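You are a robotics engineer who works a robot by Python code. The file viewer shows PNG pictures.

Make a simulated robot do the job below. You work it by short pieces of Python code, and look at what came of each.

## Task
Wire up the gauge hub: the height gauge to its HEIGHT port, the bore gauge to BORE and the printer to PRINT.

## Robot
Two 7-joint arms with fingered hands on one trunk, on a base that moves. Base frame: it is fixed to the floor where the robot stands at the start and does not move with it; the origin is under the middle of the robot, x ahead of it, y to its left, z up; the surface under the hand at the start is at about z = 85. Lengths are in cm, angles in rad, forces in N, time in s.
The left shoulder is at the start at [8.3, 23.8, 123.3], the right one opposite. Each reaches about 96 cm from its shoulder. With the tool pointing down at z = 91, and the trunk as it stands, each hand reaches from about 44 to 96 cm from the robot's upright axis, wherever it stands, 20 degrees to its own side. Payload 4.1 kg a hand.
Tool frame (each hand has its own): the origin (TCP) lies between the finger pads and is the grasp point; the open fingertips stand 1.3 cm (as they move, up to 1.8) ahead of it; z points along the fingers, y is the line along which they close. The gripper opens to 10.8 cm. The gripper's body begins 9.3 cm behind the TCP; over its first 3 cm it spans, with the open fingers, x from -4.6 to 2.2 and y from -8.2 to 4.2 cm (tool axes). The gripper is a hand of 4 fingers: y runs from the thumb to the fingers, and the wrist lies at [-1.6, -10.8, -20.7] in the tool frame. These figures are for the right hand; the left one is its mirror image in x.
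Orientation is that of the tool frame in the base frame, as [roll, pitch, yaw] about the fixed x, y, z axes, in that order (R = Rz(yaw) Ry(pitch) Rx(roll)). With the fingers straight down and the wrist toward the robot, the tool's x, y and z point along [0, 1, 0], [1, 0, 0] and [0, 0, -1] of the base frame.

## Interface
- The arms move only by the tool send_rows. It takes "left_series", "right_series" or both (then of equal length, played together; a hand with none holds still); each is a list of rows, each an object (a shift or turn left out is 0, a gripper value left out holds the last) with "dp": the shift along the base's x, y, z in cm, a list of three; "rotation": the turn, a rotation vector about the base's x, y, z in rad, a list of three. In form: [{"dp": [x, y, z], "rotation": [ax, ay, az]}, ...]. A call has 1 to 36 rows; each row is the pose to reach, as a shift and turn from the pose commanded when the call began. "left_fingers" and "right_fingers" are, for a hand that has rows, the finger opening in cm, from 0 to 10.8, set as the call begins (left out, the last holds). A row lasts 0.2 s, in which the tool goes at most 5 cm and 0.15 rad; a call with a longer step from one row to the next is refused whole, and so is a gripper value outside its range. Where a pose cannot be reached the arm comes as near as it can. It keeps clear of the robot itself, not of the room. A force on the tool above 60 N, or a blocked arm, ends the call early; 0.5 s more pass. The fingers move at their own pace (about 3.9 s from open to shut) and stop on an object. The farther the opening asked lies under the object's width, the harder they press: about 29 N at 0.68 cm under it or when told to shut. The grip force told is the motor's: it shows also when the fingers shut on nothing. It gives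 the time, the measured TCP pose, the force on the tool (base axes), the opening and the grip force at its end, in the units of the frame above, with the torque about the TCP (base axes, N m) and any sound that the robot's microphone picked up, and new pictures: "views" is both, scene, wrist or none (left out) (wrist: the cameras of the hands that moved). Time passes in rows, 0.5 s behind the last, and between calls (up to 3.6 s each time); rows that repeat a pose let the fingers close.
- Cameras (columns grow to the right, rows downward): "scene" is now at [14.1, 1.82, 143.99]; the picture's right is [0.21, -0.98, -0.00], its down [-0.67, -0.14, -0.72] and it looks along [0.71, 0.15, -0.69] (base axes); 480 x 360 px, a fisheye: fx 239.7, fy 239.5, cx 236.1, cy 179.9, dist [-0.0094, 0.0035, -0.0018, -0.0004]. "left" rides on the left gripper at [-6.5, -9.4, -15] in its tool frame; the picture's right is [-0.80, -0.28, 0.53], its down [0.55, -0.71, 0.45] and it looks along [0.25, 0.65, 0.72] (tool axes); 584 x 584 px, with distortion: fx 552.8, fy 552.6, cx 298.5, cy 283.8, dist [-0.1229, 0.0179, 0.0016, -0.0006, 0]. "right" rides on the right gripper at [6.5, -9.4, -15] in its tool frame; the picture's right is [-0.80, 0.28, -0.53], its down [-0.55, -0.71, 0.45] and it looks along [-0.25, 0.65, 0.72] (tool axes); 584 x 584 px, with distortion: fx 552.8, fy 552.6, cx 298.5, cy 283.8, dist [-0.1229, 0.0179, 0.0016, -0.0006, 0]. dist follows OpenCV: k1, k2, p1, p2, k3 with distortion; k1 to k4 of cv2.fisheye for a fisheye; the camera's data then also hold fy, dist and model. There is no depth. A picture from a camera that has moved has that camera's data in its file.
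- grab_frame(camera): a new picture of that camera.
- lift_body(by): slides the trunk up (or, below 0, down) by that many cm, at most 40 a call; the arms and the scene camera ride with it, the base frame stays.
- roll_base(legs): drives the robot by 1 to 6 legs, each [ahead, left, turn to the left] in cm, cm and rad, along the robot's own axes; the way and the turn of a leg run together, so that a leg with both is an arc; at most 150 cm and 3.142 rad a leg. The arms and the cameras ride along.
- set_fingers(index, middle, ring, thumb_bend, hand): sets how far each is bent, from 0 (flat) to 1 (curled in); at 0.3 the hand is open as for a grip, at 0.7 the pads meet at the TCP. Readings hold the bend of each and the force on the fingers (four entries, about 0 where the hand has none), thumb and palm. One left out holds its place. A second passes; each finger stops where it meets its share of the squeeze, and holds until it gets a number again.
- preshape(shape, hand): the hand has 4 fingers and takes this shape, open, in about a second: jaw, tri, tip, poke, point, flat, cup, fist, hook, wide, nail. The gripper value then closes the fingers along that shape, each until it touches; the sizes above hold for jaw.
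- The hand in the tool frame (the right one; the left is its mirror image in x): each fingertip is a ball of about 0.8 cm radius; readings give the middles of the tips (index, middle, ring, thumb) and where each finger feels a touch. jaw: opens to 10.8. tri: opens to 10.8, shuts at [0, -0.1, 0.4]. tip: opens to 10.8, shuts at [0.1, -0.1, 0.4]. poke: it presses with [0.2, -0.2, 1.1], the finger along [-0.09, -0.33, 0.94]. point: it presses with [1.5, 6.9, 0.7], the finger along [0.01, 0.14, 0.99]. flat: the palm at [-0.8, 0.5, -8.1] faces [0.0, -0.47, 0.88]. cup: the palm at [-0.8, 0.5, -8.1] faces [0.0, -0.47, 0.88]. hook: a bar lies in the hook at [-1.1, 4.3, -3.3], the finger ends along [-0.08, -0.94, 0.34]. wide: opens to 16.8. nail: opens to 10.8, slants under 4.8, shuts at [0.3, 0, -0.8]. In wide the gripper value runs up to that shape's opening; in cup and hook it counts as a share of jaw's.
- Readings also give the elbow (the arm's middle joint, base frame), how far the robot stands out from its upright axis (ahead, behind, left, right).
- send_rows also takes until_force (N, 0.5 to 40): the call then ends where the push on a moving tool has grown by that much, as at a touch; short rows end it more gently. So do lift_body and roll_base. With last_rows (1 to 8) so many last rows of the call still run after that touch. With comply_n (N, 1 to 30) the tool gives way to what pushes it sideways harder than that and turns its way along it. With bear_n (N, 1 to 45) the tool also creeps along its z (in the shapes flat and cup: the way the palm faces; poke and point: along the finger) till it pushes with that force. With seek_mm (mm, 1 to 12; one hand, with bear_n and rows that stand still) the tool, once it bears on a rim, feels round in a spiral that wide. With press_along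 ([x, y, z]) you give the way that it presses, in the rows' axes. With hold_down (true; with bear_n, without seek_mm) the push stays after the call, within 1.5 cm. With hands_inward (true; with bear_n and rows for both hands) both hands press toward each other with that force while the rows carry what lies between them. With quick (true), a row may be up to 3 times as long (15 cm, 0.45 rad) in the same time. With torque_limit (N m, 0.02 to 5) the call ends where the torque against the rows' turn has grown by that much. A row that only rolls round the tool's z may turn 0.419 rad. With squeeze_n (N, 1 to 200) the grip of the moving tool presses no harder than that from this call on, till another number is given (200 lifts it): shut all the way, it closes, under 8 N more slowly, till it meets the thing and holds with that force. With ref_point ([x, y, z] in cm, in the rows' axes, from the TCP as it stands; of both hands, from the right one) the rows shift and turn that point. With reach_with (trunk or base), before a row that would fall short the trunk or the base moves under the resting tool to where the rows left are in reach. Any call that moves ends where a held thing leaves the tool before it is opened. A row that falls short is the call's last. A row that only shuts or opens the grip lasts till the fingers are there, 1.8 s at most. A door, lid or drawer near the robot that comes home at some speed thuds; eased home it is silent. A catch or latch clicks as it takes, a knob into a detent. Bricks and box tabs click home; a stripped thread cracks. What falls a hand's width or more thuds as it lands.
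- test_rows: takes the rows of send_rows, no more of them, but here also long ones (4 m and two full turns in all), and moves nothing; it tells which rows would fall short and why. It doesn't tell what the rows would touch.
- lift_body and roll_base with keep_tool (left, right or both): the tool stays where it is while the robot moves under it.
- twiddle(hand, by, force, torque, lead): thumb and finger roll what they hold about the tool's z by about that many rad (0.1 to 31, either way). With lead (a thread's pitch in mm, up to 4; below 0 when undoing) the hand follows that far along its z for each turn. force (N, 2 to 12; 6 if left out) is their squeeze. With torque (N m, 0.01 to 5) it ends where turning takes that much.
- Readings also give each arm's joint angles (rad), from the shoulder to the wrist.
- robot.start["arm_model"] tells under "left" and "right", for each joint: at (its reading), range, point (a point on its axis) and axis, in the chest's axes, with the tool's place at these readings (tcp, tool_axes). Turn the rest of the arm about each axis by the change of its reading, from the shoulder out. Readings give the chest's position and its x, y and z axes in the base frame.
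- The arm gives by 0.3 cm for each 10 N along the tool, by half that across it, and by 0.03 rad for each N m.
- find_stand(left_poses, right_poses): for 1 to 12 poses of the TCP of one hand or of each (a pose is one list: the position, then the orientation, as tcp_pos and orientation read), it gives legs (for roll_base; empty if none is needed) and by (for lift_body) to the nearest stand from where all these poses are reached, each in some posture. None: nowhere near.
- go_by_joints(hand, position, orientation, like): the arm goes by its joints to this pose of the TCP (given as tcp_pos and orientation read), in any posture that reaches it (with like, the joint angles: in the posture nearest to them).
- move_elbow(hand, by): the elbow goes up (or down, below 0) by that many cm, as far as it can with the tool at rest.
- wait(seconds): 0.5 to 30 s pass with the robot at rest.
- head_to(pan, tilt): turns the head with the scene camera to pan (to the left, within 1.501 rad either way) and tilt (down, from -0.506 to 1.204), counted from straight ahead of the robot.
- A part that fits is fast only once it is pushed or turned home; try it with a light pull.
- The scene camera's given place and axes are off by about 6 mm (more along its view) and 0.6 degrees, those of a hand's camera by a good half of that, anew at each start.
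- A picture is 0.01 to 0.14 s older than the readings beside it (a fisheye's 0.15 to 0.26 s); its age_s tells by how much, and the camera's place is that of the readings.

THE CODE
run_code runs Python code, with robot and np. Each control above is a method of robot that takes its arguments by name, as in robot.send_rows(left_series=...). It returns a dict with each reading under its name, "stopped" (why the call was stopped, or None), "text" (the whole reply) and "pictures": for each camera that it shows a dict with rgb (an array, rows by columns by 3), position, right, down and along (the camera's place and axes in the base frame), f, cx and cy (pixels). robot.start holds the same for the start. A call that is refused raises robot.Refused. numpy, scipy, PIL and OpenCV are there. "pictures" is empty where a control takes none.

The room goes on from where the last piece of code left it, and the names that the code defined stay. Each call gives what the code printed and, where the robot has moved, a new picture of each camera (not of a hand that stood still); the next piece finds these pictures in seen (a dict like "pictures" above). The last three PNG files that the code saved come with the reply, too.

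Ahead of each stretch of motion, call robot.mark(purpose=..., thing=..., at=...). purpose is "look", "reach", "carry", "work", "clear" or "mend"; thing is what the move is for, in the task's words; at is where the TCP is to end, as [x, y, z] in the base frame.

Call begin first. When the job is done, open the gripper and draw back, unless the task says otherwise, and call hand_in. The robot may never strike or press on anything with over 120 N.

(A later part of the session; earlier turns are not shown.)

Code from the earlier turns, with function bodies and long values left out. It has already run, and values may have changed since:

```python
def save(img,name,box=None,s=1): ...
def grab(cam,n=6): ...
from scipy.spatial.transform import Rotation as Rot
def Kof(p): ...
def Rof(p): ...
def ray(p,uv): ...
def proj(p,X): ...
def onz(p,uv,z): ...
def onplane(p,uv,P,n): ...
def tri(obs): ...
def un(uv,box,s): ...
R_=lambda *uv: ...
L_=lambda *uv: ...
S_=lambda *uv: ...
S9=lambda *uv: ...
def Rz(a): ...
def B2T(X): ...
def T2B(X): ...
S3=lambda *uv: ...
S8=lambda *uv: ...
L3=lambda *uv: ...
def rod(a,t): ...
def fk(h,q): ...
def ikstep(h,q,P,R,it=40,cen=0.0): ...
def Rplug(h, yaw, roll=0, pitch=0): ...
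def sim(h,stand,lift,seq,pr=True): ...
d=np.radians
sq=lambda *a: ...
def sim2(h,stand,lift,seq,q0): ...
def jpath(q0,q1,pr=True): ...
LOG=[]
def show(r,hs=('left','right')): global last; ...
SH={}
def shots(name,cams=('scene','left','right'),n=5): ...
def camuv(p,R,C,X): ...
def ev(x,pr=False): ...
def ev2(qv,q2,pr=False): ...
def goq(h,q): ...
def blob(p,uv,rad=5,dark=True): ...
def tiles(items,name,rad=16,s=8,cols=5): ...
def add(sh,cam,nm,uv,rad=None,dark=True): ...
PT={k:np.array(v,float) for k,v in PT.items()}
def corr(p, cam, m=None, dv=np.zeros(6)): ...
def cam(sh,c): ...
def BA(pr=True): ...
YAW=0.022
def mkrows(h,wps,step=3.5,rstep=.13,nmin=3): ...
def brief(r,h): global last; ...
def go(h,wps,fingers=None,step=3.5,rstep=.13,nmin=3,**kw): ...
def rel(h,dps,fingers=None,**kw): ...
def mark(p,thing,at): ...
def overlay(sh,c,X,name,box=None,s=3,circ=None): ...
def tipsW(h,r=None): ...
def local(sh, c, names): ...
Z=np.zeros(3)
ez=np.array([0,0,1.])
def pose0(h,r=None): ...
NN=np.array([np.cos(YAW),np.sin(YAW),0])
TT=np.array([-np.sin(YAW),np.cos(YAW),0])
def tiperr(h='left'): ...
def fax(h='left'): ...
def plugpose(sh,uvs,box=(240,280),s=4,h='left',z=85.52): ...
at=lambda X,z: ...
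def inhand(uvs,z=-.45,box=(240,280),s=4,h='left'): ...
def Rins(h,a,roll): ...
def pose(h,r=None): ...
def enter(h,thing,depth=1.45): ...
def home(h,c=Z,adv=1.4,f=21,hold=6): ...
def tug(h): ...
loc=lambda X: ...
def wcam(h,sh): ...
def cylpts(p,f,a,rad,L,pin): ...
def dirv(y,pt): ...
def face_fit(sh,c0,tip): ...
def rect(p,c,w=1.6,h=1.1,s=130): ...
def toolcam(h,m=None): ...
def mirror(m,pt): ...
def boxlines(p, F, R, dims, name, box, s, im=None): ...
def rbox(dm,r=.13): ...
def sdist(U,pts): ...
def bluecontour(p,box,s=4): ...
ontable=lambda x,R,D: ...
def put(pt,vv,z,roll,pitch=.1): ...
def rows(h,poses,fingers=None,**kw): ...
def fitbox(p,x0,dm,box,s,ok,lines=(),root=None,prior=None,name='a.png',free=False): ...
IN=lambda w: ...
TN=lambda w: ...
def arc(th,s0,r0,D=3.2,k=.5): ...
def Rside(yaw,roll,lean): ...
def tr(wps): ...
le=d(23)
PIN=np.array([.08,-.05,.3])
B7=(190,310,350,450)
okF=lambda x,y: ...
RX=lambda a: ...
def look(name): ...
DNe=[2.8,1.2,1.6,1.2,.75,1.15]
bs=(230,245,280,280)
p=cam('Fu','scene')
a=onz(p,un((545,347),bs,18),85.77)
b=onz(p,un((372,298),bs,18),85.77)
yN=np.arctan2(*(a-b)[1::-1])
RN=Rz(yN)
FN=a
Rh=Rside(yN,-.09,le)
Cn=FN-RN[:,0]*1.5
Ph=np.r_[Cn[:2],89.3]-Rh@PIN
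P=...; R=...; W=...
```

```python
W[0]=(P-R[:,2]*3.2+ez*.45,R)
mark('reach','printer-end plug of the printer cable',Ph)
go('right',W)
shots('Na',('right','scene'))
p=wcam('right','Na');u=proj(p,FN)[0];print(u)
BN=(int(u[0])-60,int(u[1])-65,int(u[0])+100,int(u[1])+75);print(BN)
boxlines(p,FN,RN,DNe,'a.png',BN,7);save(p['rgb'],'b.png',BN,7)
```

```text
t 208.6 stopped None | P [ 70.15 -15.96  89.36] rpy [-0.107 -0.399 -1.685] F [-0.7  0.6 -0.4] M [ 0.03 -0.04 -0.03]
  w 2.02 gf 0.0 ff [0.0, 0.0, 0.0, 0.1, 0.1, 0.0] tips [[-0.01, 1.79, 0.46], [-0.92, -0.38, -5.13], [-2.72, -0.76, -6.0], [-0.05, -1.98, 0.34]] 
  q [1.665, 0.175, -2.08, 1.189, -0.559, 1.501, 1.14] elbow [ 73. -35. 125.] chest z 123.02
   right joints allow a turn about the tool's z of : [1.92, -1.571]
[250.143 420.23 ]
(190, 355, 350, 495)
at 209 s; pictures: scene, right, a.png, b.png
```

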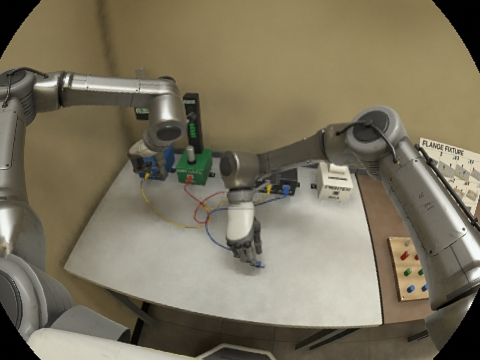

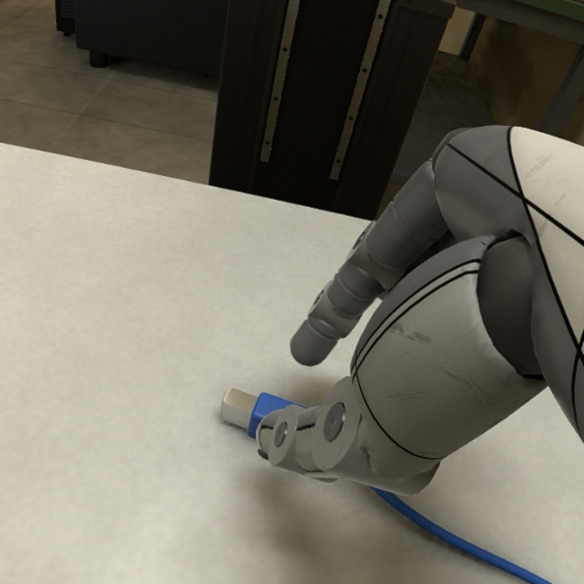

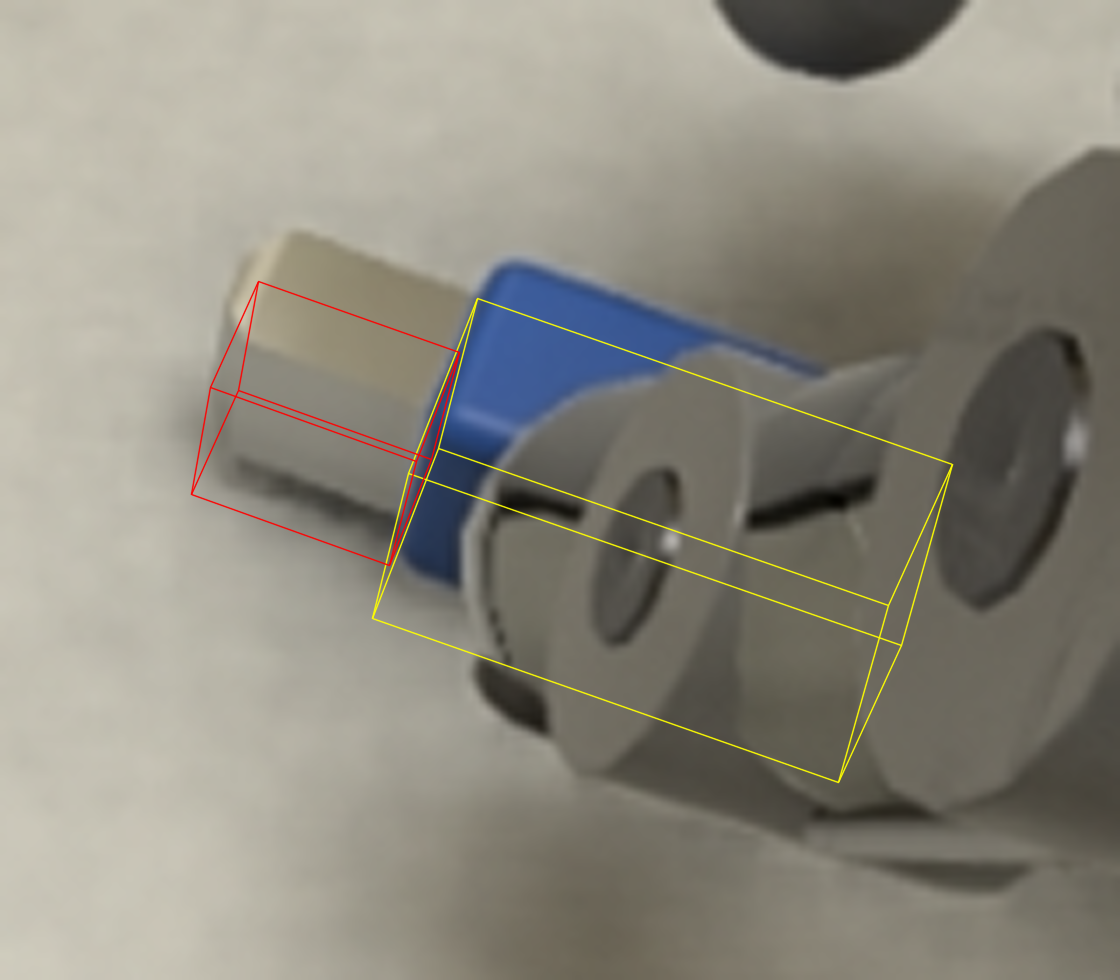

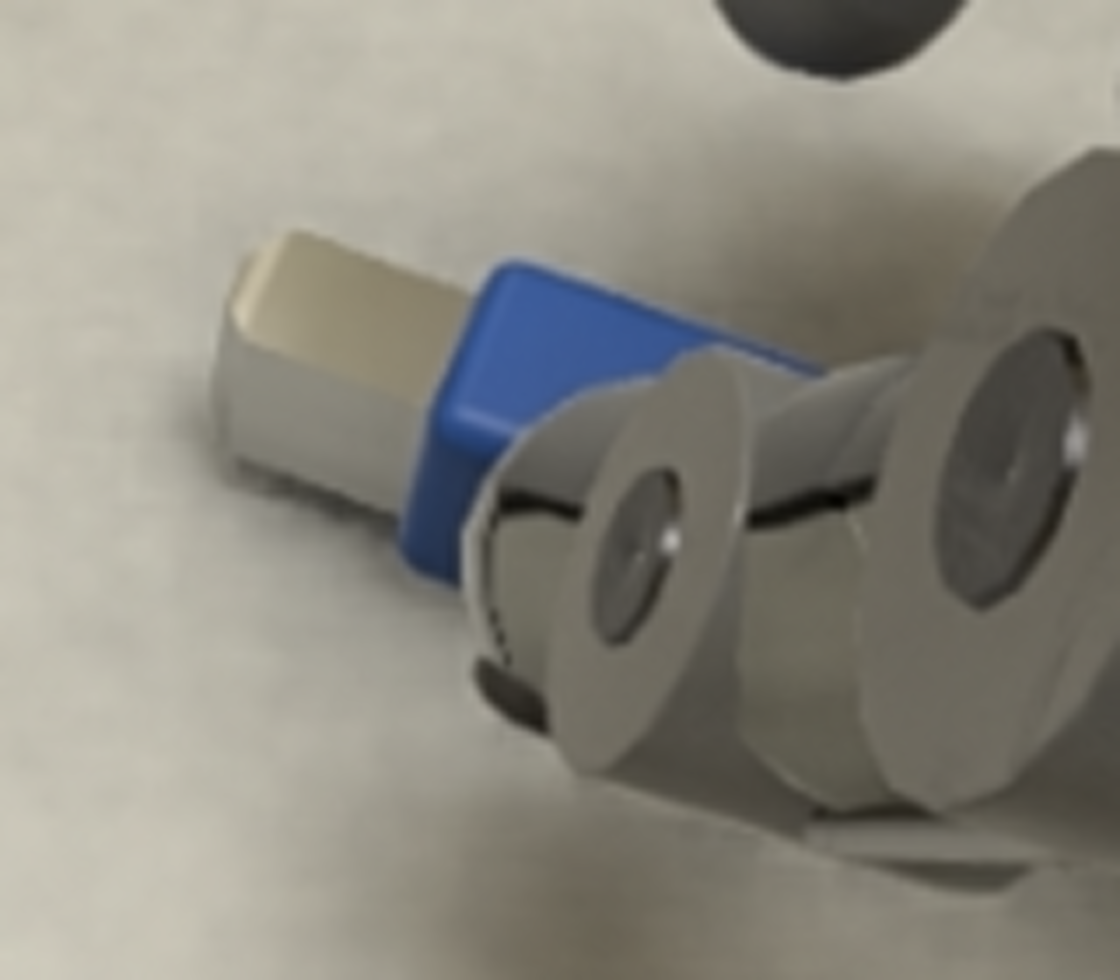

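```python
p=wcam('right','Na');u=proj(p,FN)[0]
FN=onz(p,u+np.array([22,-46])/7,85.77);print(FN)
DNe=[2.8,1.2,1.6,1.25,.8,1.2]
boxlines(p,FN,RN,DNe,'a.png',BN,7);
for k in ('Fl','Fm'):
    r=SH[k]['r'];print(k,pose('right',r)[0],tipsW('right',r).round(2)[[0,3]],r['right_grip_width'],r['right_grasp_force'],B2T(r['right_contact_force']))
for r in LOG[-16:-8]:print(r['time_s'],pose0('right',r)[0].round(2),r['right_grip_width'],r['right_grasp_force'],B2T(r['right_contact_force']).round(1),r.get('right_touch'))
```

```text
[ 69.517 -17.326  85.77 ]
Fl [ 75.787 -18.88   88.165] [[ 74.04 -18.92  88.1 ]
 [ 77.65 -19.14  87.71]] 1.86 0.0 [-0.119 -0.077 -0.1  ]
Fm [ 75.856 -19.1    86.267] [[ 74.92 -19.18  86.05]
 [ 76.91 -19.46  85.94]] 0.62 9.5 [ 1.9   -0.204  4.4  ]
170.4 [ 76.47 -19.09  85.5 ] 1.49 0.0 [ 0.1  1.  -0.9] None
172.5 [ 75.82 -19.07  89.04] 1.45 0.1 [-0.6 -0.3  0.8] None
173.4 [ 75.82 -19.07  89.02] 9.97 0.1 [0.4 0.3 1.2] None
178.2 [ 75.78 -18.88  88.19] 1.86 0.0 [-0.1 -0.1 -0.1] None
179.9 [ 75.82 -19.04  86.49] 1.88 0.0 [2.  0.3 4.2] [None, None, None, [-0.68, -1.95, 1.16]]
182.6 [ 75.89 -19.12  86.25] 0.62 9.5 [ 1.9 -0.2  4.4] [[0.09, 0.38, 0.39], None, None, [-0.21, -0.77, 0.58]]
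183.9 [ 75.87 -19.25  88.9 ] 0.74 5.8 [-0.1  0.2 -0.3] [[0.06, 0.25, 0.41], None, None, [0.11, -0.63, 0.3]]
188.9 [ 89.94 -23.69  91.12] 0.52 6.2 [-0.1 -0.2 -0.9] [[0.23, 0.28, 0.41], None, None, [0.03, -0.58, 0.31]]
at 209 s; pictures: a.png
```

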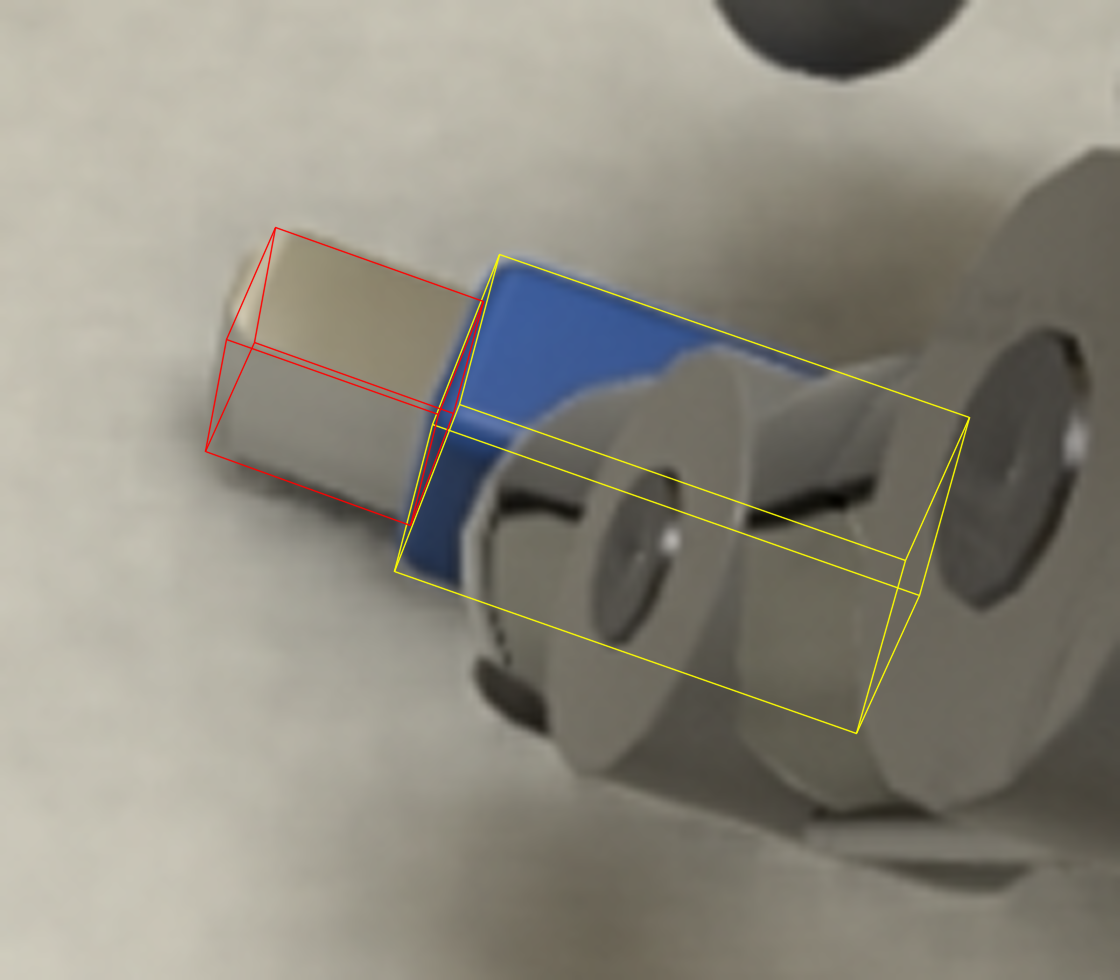

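```python
Rh=Rside(yN,-.10,le);Cn=FN-RN[:,0]*1.5;Pg=np.r_[Cn[:2],86.1]-Rh@np.array([.08,-.1,.3])
mark('reach','printer-end plug of the printer cable',Pg)
go('right',[(Pg+ez*1.9,Rh),(Pg,Rh)],fingers=2.5,step=.45,until_force=3)
print(Pg,tipsW('right').round(2)[[0,3]],Cn)
shots('Nb',('right',));p=wcam('right','Nb');boxlines(p,FN,RN,DNe,'a.png',B7,7);
```

```text
t 211.2 stopped stopped in row 9 (right hand): the force on the tool changed by as much as was asked; the commanded pose now lies on the row's line, as far along as the tool got | P [ 69.57 -15.63  86.66] rpy [-0.107 -0.397 -1.684] F [-0.4 -0.1  0.2] M [-0.04 -0.06 -0.02]
  w 2.39 gf 0.1 ff [0.0, 0.1, 0.1, 0.1, 0.4, 0.0] tips [[0.11, 1.97, 0.43], [-0.92, -0.38, -5.13], [-2.72, -0.76, -6.0], [-0.12, -2.14, 0.33]] 
  q [1.621, 0.141, -2.098, 1.15, -0.572, 1.482, 1.131] elbow [ 73. -34. 123.] chest z 123.01
   right_touch : [None, None, None, [-0.75, -2.3, 1.24]]
   right joints allow a turn about the tool's z of : [1.745, -1.396]
   stopped in row 9 (right hand) : the force on the tool changed by as much as was asked; the commanded pose now lies on the row's line, as far along as the tool got
[ 69.705 -15.644  86.354] [[ 67.56 -15.59  86.5 ]
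 [ 71.64 -15.97  86.1 ]] [ 69.749 -15.844  85.77 ]
at 211 s; pictures: scene, right, a.png
```

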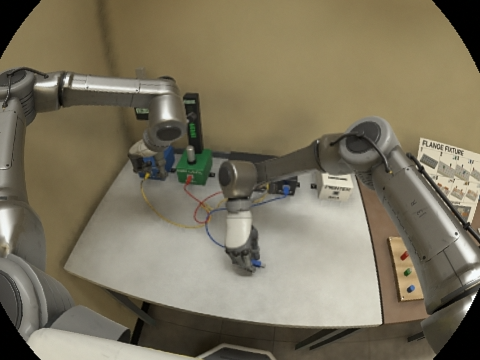

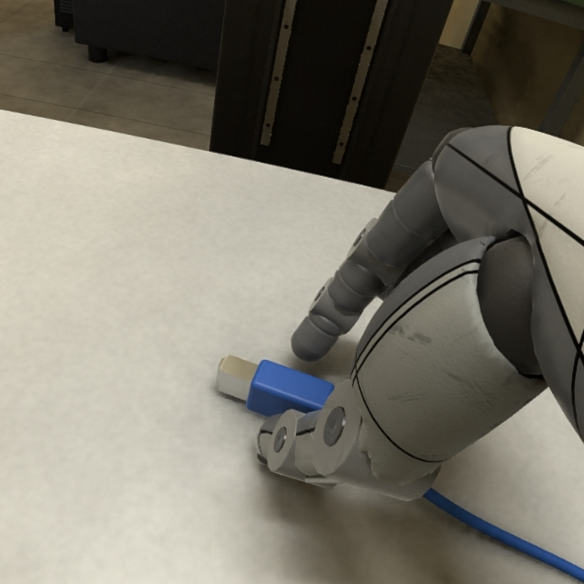

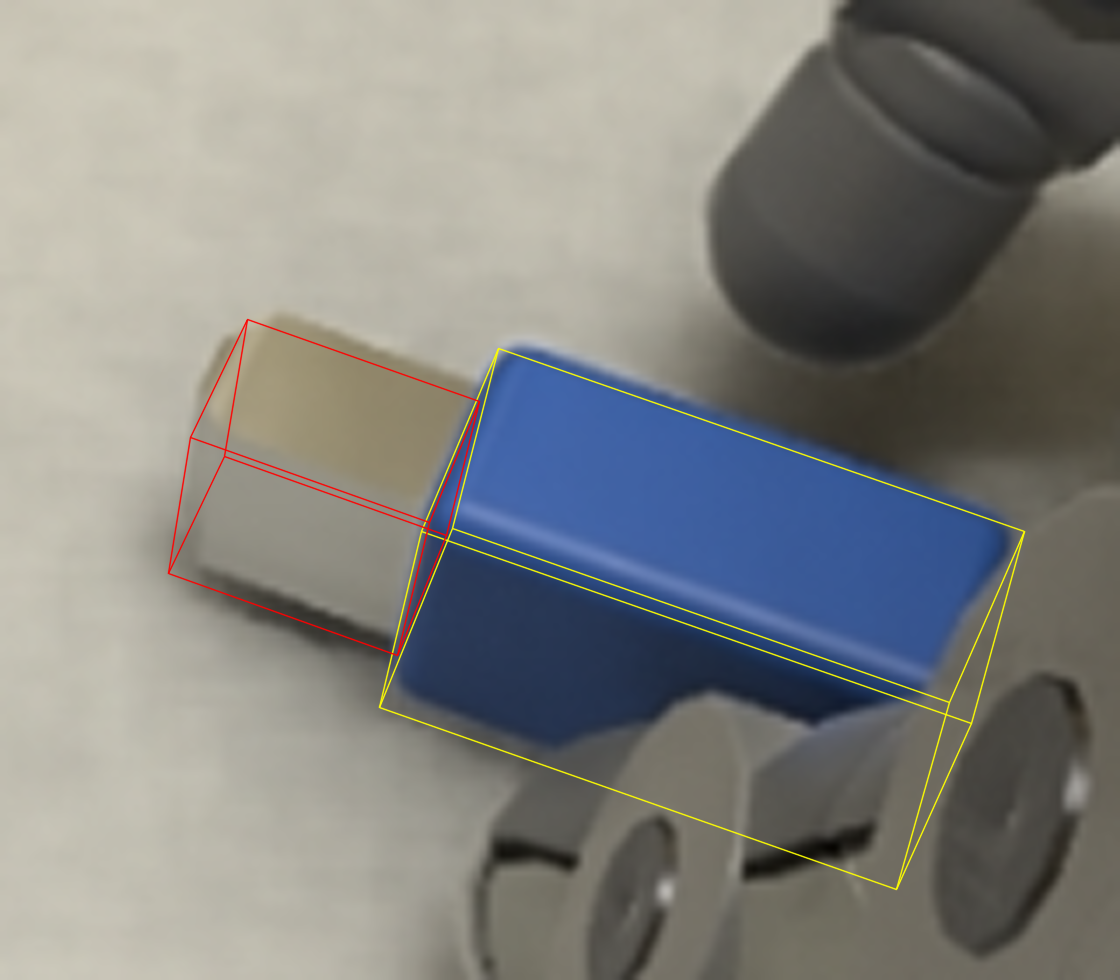

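```python
u=proj(p,FN)[0];FN=onz(p,u+np.array([4,-14])/7,85.77)
rel('right',[Z]*9,fingers=0,squeeze_n=10,bear_n=4,press_along=[0,0,-1])
print(tipsW('right').round(2)[[0,3]])
shots('Nc',('right',));p=wcam('right','Nc');boxlines(p,FN,RN,DNe,'a.png',B7,7);save(p['rgb'],'b.png',B7,7)
```

```text
t 214.7 stopped None | P [ 69.53 -15.61  86.47] rpy [-0.109 -0.399 -1.684] F [-0.2 -0.7  4.1] M [ 0.    0.01 -0.01]
  w 0.87 gf 10.3 ff [10.2, 0.0, 0.0, 0.0, 9.4, 0.0] tips [[0.11, 1.09, 0.44], [-0.89, -0.26, -6.35], [-2.71, -0.43, -7.06], [-0.01, -1.32, 0.36]] 
  q [1.616, 0.138, -2.1, 1.141, -0.572, 1.485, 1.129] elbow [ 73. -34. 123.] chest z 123.02
   left_mean force : [0.02, 0.0, 0.17]
   right_mean force : [0.02, -0.84, 4.22]
   right_touch : [[0.08, 0.53, 0.44], None, None, [-0.05, -0.62, 0.32]]
   right joints allow a turn about the tool's z of : [1.745, -1.222]
[[ 68.38 -15.7   86.22]
 [ 70.78 -15.93  86.01]]
at 215 s; pictures: scene, right, a.png, b.png
```

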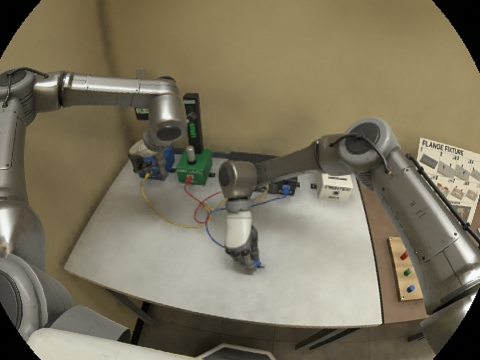

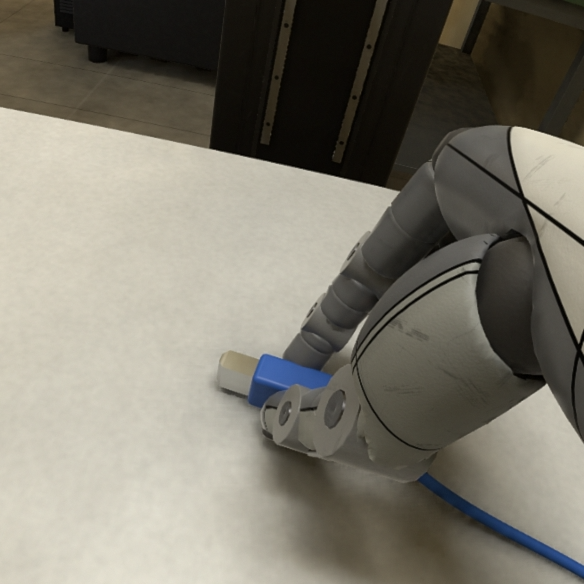

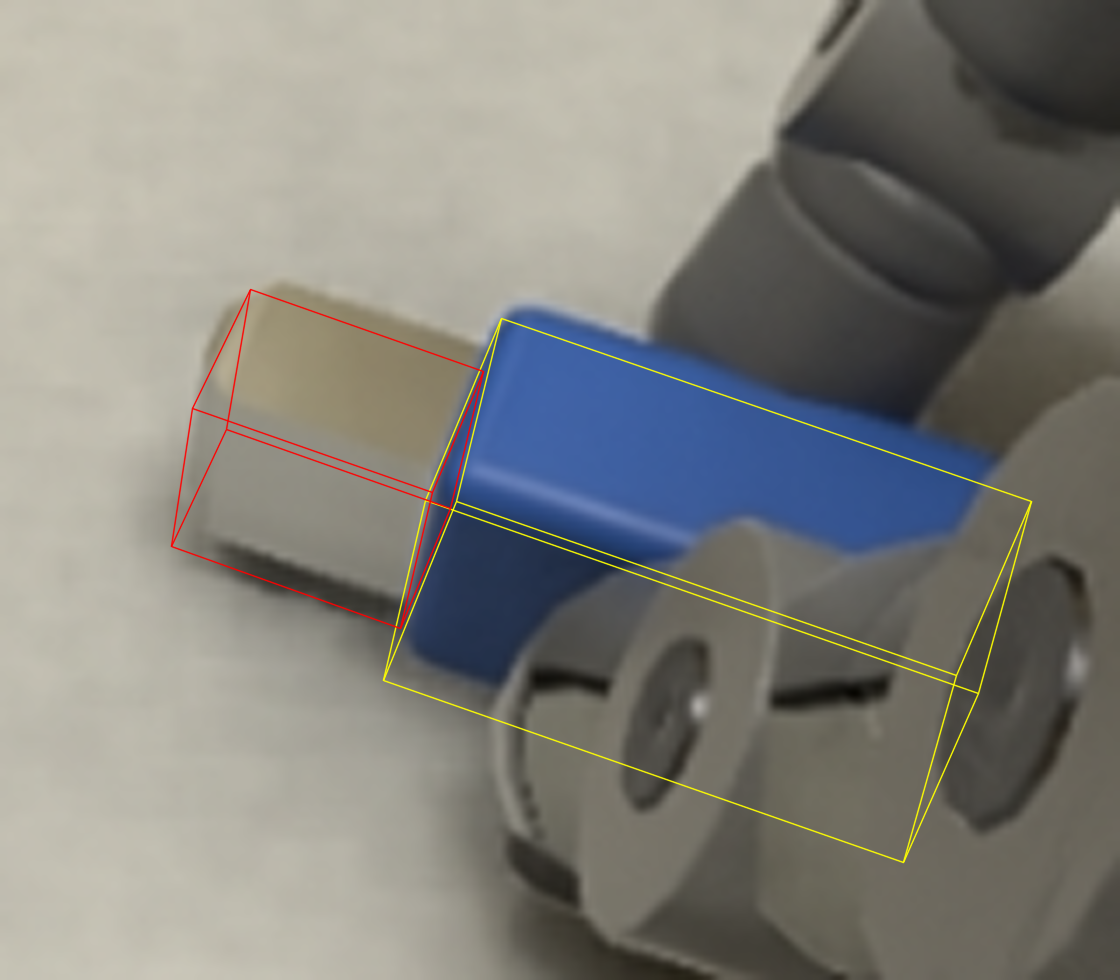

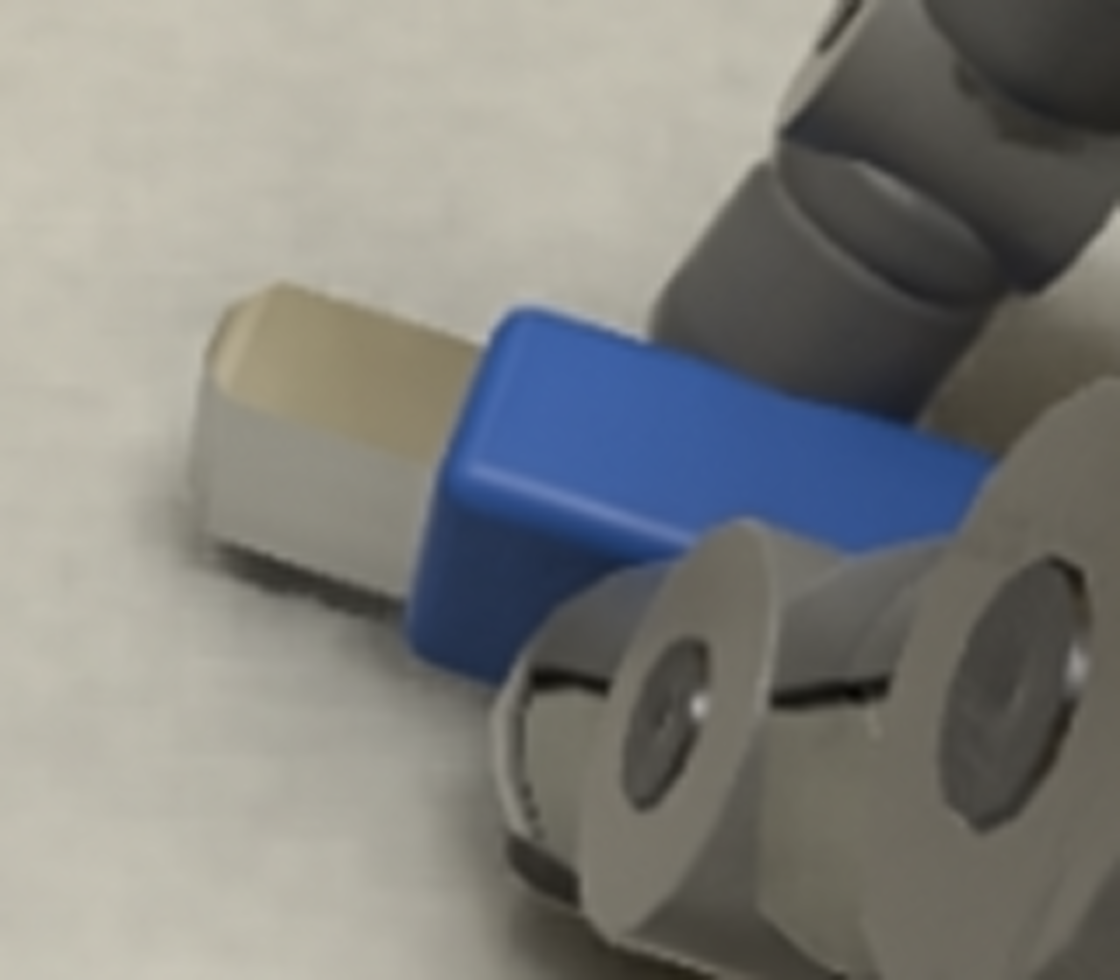

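```python
u=proj(p,FN)[0];FN=onz(p,u+np.array([10,-20])/7,85.77)
P,R=pose('right');FT=R.T@(FN-P);RT=R.T@RN;TIP=FT+RT[:,0]*1.25;print(FT,RT)
port=PT['PR'].copy();DD=DNe;DP=[.001,.88,1.28,.001,.88,1.28]
Rg=Rz(YAW)@RX(np.pi/2)@RT.T;Pg=port-NN*.8-Rg@TIP
print(Pg,Rot.from_matrix(Rg@Rplug('right',0).T).as_euler('xyz'))
rv=Rot.from_matrix(Rg@R.T).as_rotvec();Rk=lambda k,R=R,rv=rv:Rot.from_rotvec(k*rv).as_matrix()@R
W=[(P+ez*2.2+np.array([0,-.3,0]),R),(np.array([73,-22,91.5]),Rk(.15)),(np.array([81,-34.5,92.]),Rk(.6))]
tr(W+[(Pg-NN*3.5+ez*1.5,Rg),(Pg,Rg)])
mark('carry','printer-end plug to the printer port',Pg)
go('right',W,step=1.8,fingers=0,squeeze_n=15)
shots('Nd',('right','scene'));p=wcam('right','Nd');P,R=pose('right');boxlines(p,P+R@FT,R@RT,DNe,'a.png',B7,7)
save(cam('Nd','scene')['rgb'],'b.png',(130,150,370,290),5)
```

```text
[ 1.295 -0.093  1.304] [[ 0.921  0.039  0.388]
 [ 0.    -0.995  0.1  ]
 [ 0.39  -0.092 -0.916]]
[ 93.556 -40.53   88.866] [ 1.479 -0.039 -0.377]
every row is in reach
[ 1.64  0.17 -2.07  1.17 -0.58  1.51  1.15] 0.0 elbow [ 73. -35. 124.] wrist [ 83.  -8. 106.]
[ 1.75  0.4  -2.04  1.46 -0.79  1.33  0.99] 0.0 elbow [ 73. -42. 131.] wrist [ 82. -16. 112.]
[ 1.7   1.01 -2.05  1.9  -1.43  0.72  0.42] 0.0 elbow [ 65. -63. 134.] wrist [ 75. -39. 114.]
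[ 0.85  1.18 -1.35  1.53 -0.74  0.55 -1.45] 0.0 elbow [ 54. -74. 115.] wrist [ 81. -58. 103.]
[ 0.87  1.09 -1.35  1.37 -0.71  0.61 -1.5 ] 0.0 elbow [ 56. -72. 114.] wrist [ 84. -58. 101.]
t 218.4 stopped None | P [ 81.14 -34.51  91.87] rpy [ 0.801  0.096 -0.953] F [-0.   0.9 -0.2] M [-0.03 -0.03 -0.03]
  w 0.87 gf 15.2 ff [13.6, 0.0, 0.0, 0.1, 13.6, 0.0] tips [[0.16, 1.06, 0.49], [-0.87, -0.3, -6.45], [-2.71, -0.43, -7.06], [0.02, -1.15, 0.3]] 
  q [1.698, 1.019, -2.047, 1.908, -1.438, 0.716, 0.429] elbow [ 65. -64. 135.] chest z 122.92
   right_touch : [[0.25, 0.61, 0.4], None, None, [0.08, -0.67, 0.3]]
   right joints allow a turn about the tool's z of : [4.189, -1.745]
at 220 s; pictures: scene, right, a.png, b.png
```

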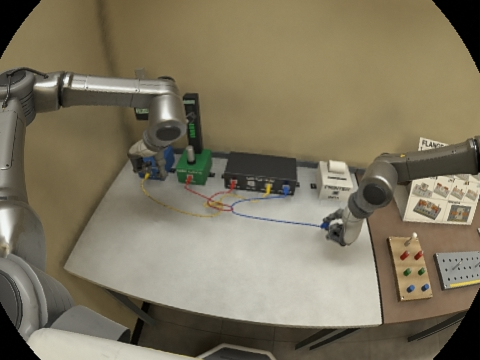

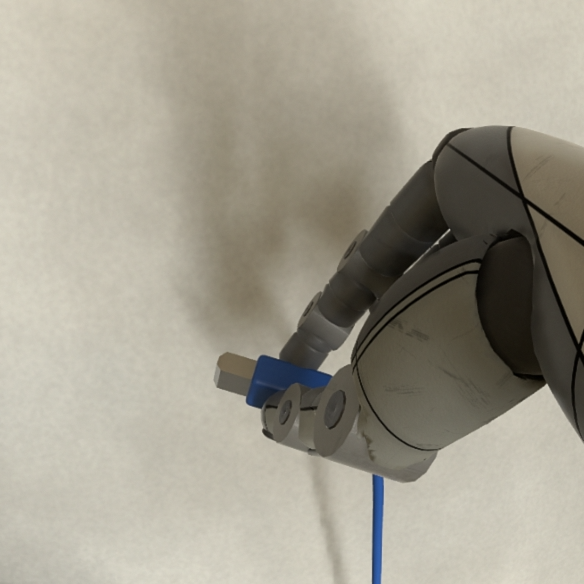

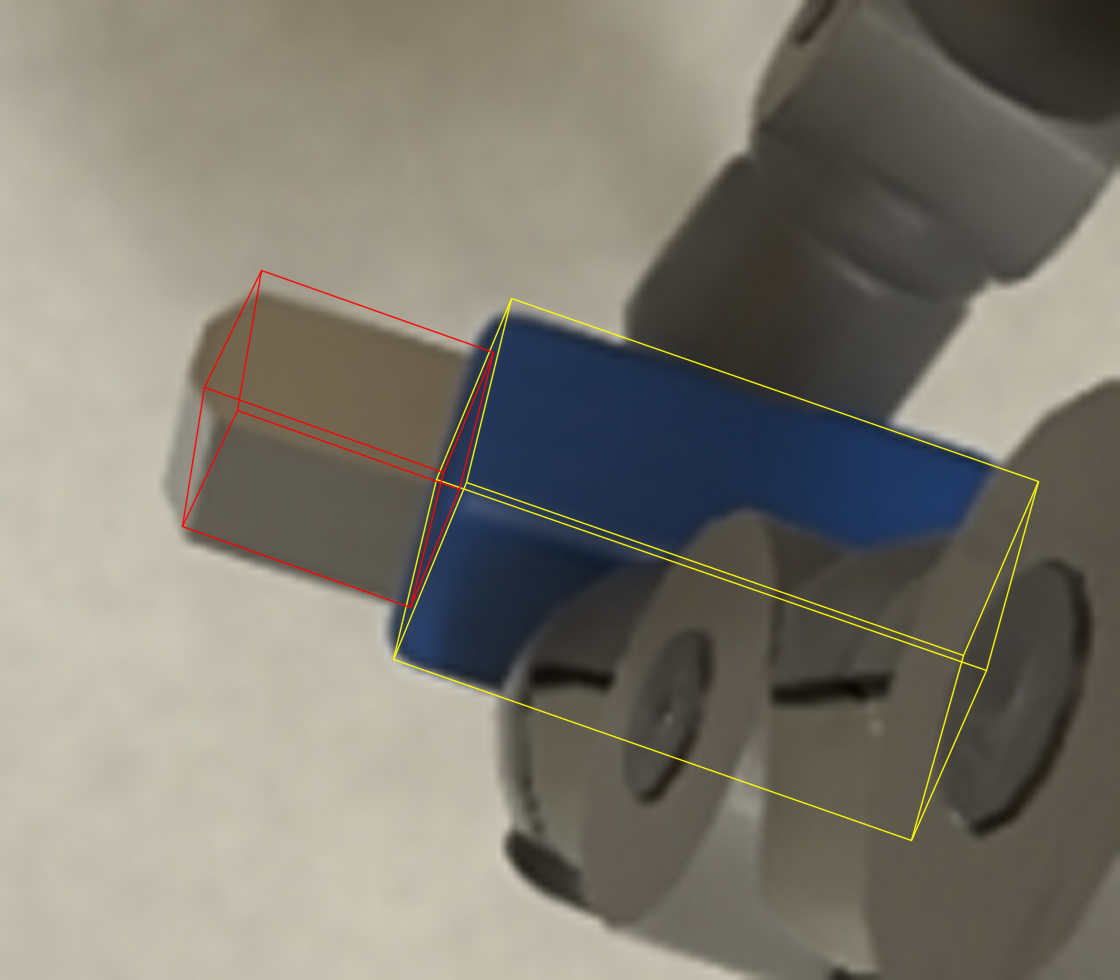

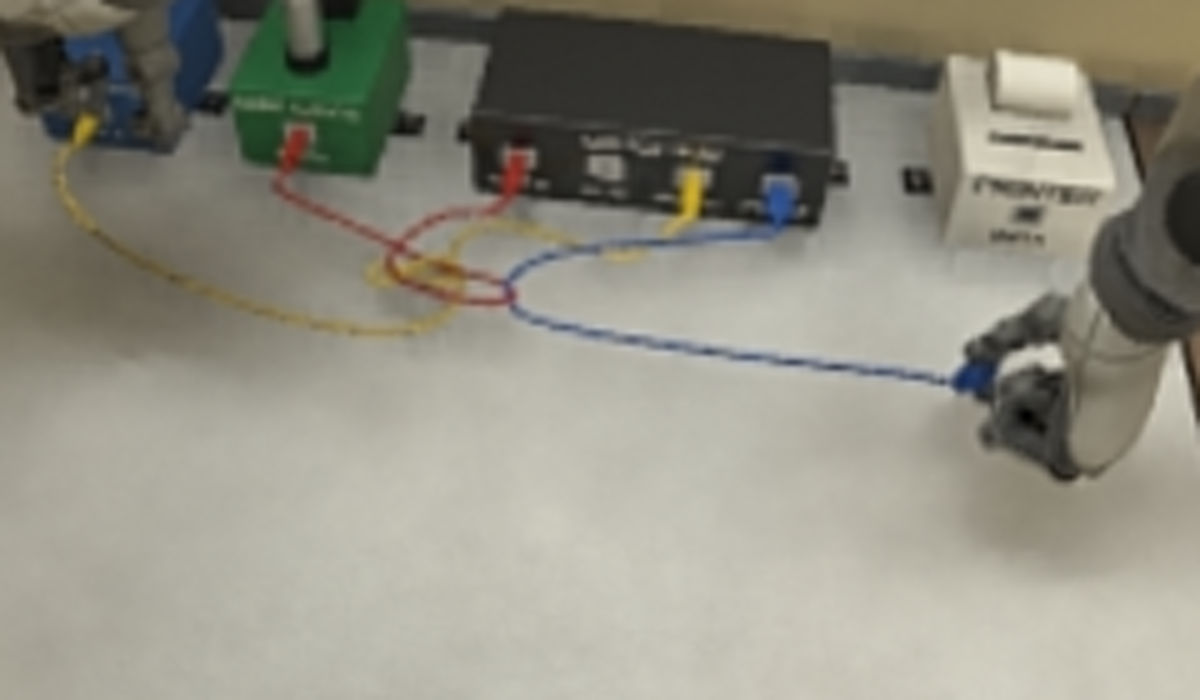

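```python
pc=wcam('right','Nc')
for a,b,z in [((530,308),(995,458),86.5),((283,283),(482,345),86.37),((222,396),(432,464),86.37),((222,540),(405,600),85.17),((470,468),(690,540),86.5)]:
    A=onz(pc,un(a,B7,7),z);B=onz(pc,un(b,B7,7),z);print(np.degrees(np.arctan2(*(A-B)[1::-1])).round(1),A.round(2),((A-FN)@RN).round(2))
print(np.degrees(yN))
Pc,Rc=pose('right',SH['Nc']['r'])
RN2=Rz(yN+d(2.0));RT=Rc.T@RN2
FT=Rc.T@(FN-Pc)+RT[:,0]*.09+RT[:,1]*.0-RT[:,2]*.03
P,R=pose('right');p=wcam('right','Nd');boxlines(p,P+R@FT,R@RT,DNe,'a.png',B7,7);print(FT,RT)
```

```text
-97.4 [ 68.68 -17.09  86.5 ] [-0.1  -0.64  0.73]
-96.4 [ 68.75 -18.34  86.37] [ 1.12 -0.37  0.6 ]
-97.1 [ 69.52 -18.49  86.37] [1.15 0.41 0.6 ]
-97.3 [ 69.53 -18.37  85.17] [ 1.03  0.4  -0.6 ]
-97.5 [ 69.73 -17.23  86.5 ] [-0.13  0.42  0.73]
-98.92669344552618
[ 1.366 -0.099  1.367] [[ 0.921  0.007  0.388]
 [-0.034 -0.994  0.1  ]
 [ 0.387 -0.105 -0.916]]
at 220 s; pictures: a.png
```

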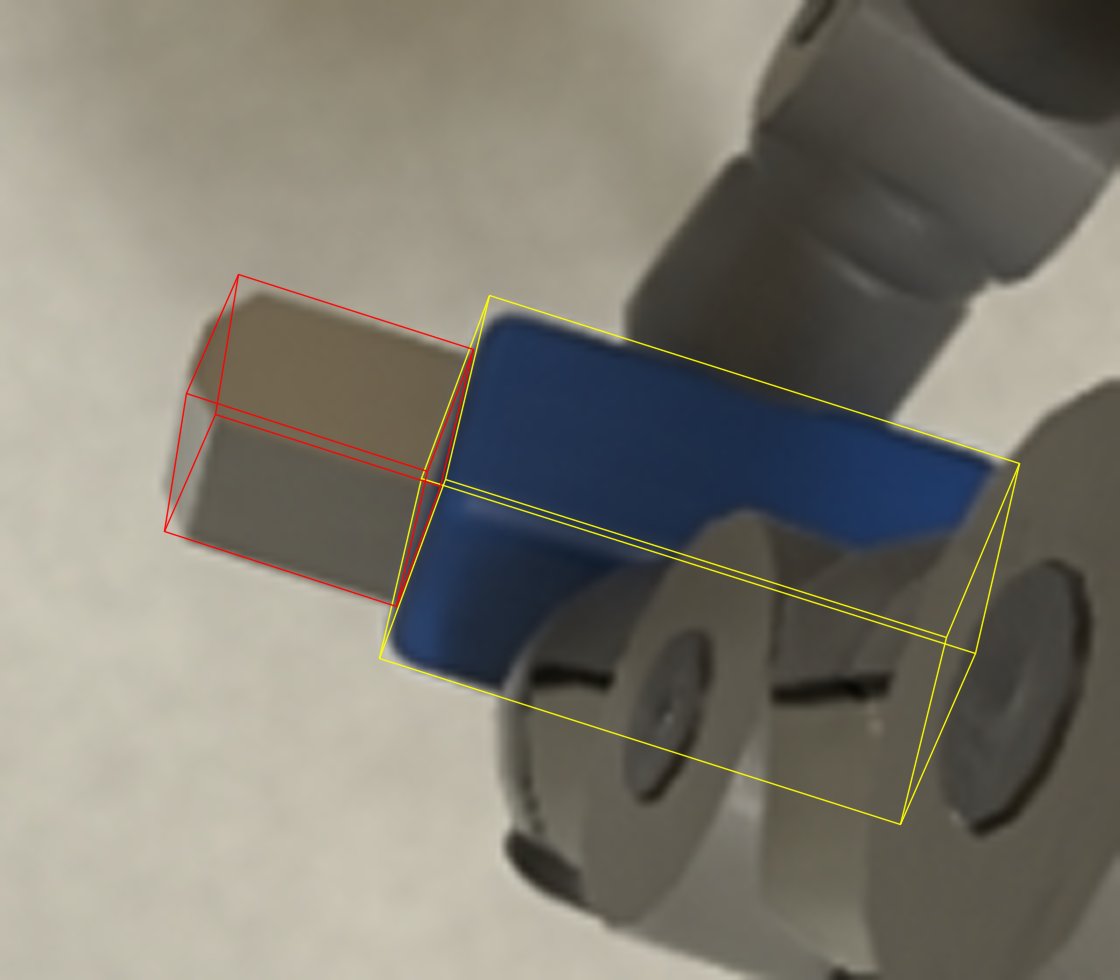

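```python
FT=FT-RT[:,2]*.02;TIP=FT+RT[:,0]*1.27
Rg=Rz(YAW)@RX(np.pi/2-.01)@RT.T;Pg=port-NN*2.5+ez*.3-Rg@TIP
print(Pg,Rot.from_matrix(Rg@Rplug('right',0).T).as_euler('xyz'))
rv=Rot.from_matrix(Rg@R.T).as_rotvec()
mark('carry','printer-end plug to the printer port',Pg)
go('right',[(np.array([87.5,-40,91.]),Rot.from_rotvec(.8*rv).as_matrix()@R),(Pg,Rg)],step=.5,until_force=3.5)
tiperr('right');print(fax('right'))
BQ=(130,280,330,450);look('Ne')
save(cam('Ne','scene')['rgb'],'c.png',(130,150,370,290),5)
```

```text
[ 91.748 -40.619  89.233] [ 1.456 -0.011 -0.377]
t 226.1 stopped None | P [ 91.77 -40.58  89.28] rpy [ 1.46  -0.011 -0.378] F [ 0.8  0.4 -0.3] M [-0.02  0.02 -0.03]
  w 0.79 gf 15.0 ff [13.5, 0.0, 0.0, 0.0, 13.4, 0.0] tips [[-0.04, 1.1, 0.34], [-0.87, -0.3, -6.45], [-2.71, -0.43, -7.06], [0.02, -1.15, 0.3]] 
  q [0.867, 1.14, -1.347, 1.456, -0.757, 0.597, -1.422] elbow [ 55. -73. 115.] chest z 122.97
   right_touch : [[0.12, 0.56, 0.35], None, None, [0.01, -0.67, 0.24]]
   right joints allow a turn about the tool's z of : [6.283, -1.396]
tip rel. port (in, left, up): [-2.47  0.03  0.36]
[ 0.82   0.421 -0.3  ]
at 227 s; pictures: scene, right, a.png, b.png, c.png
```

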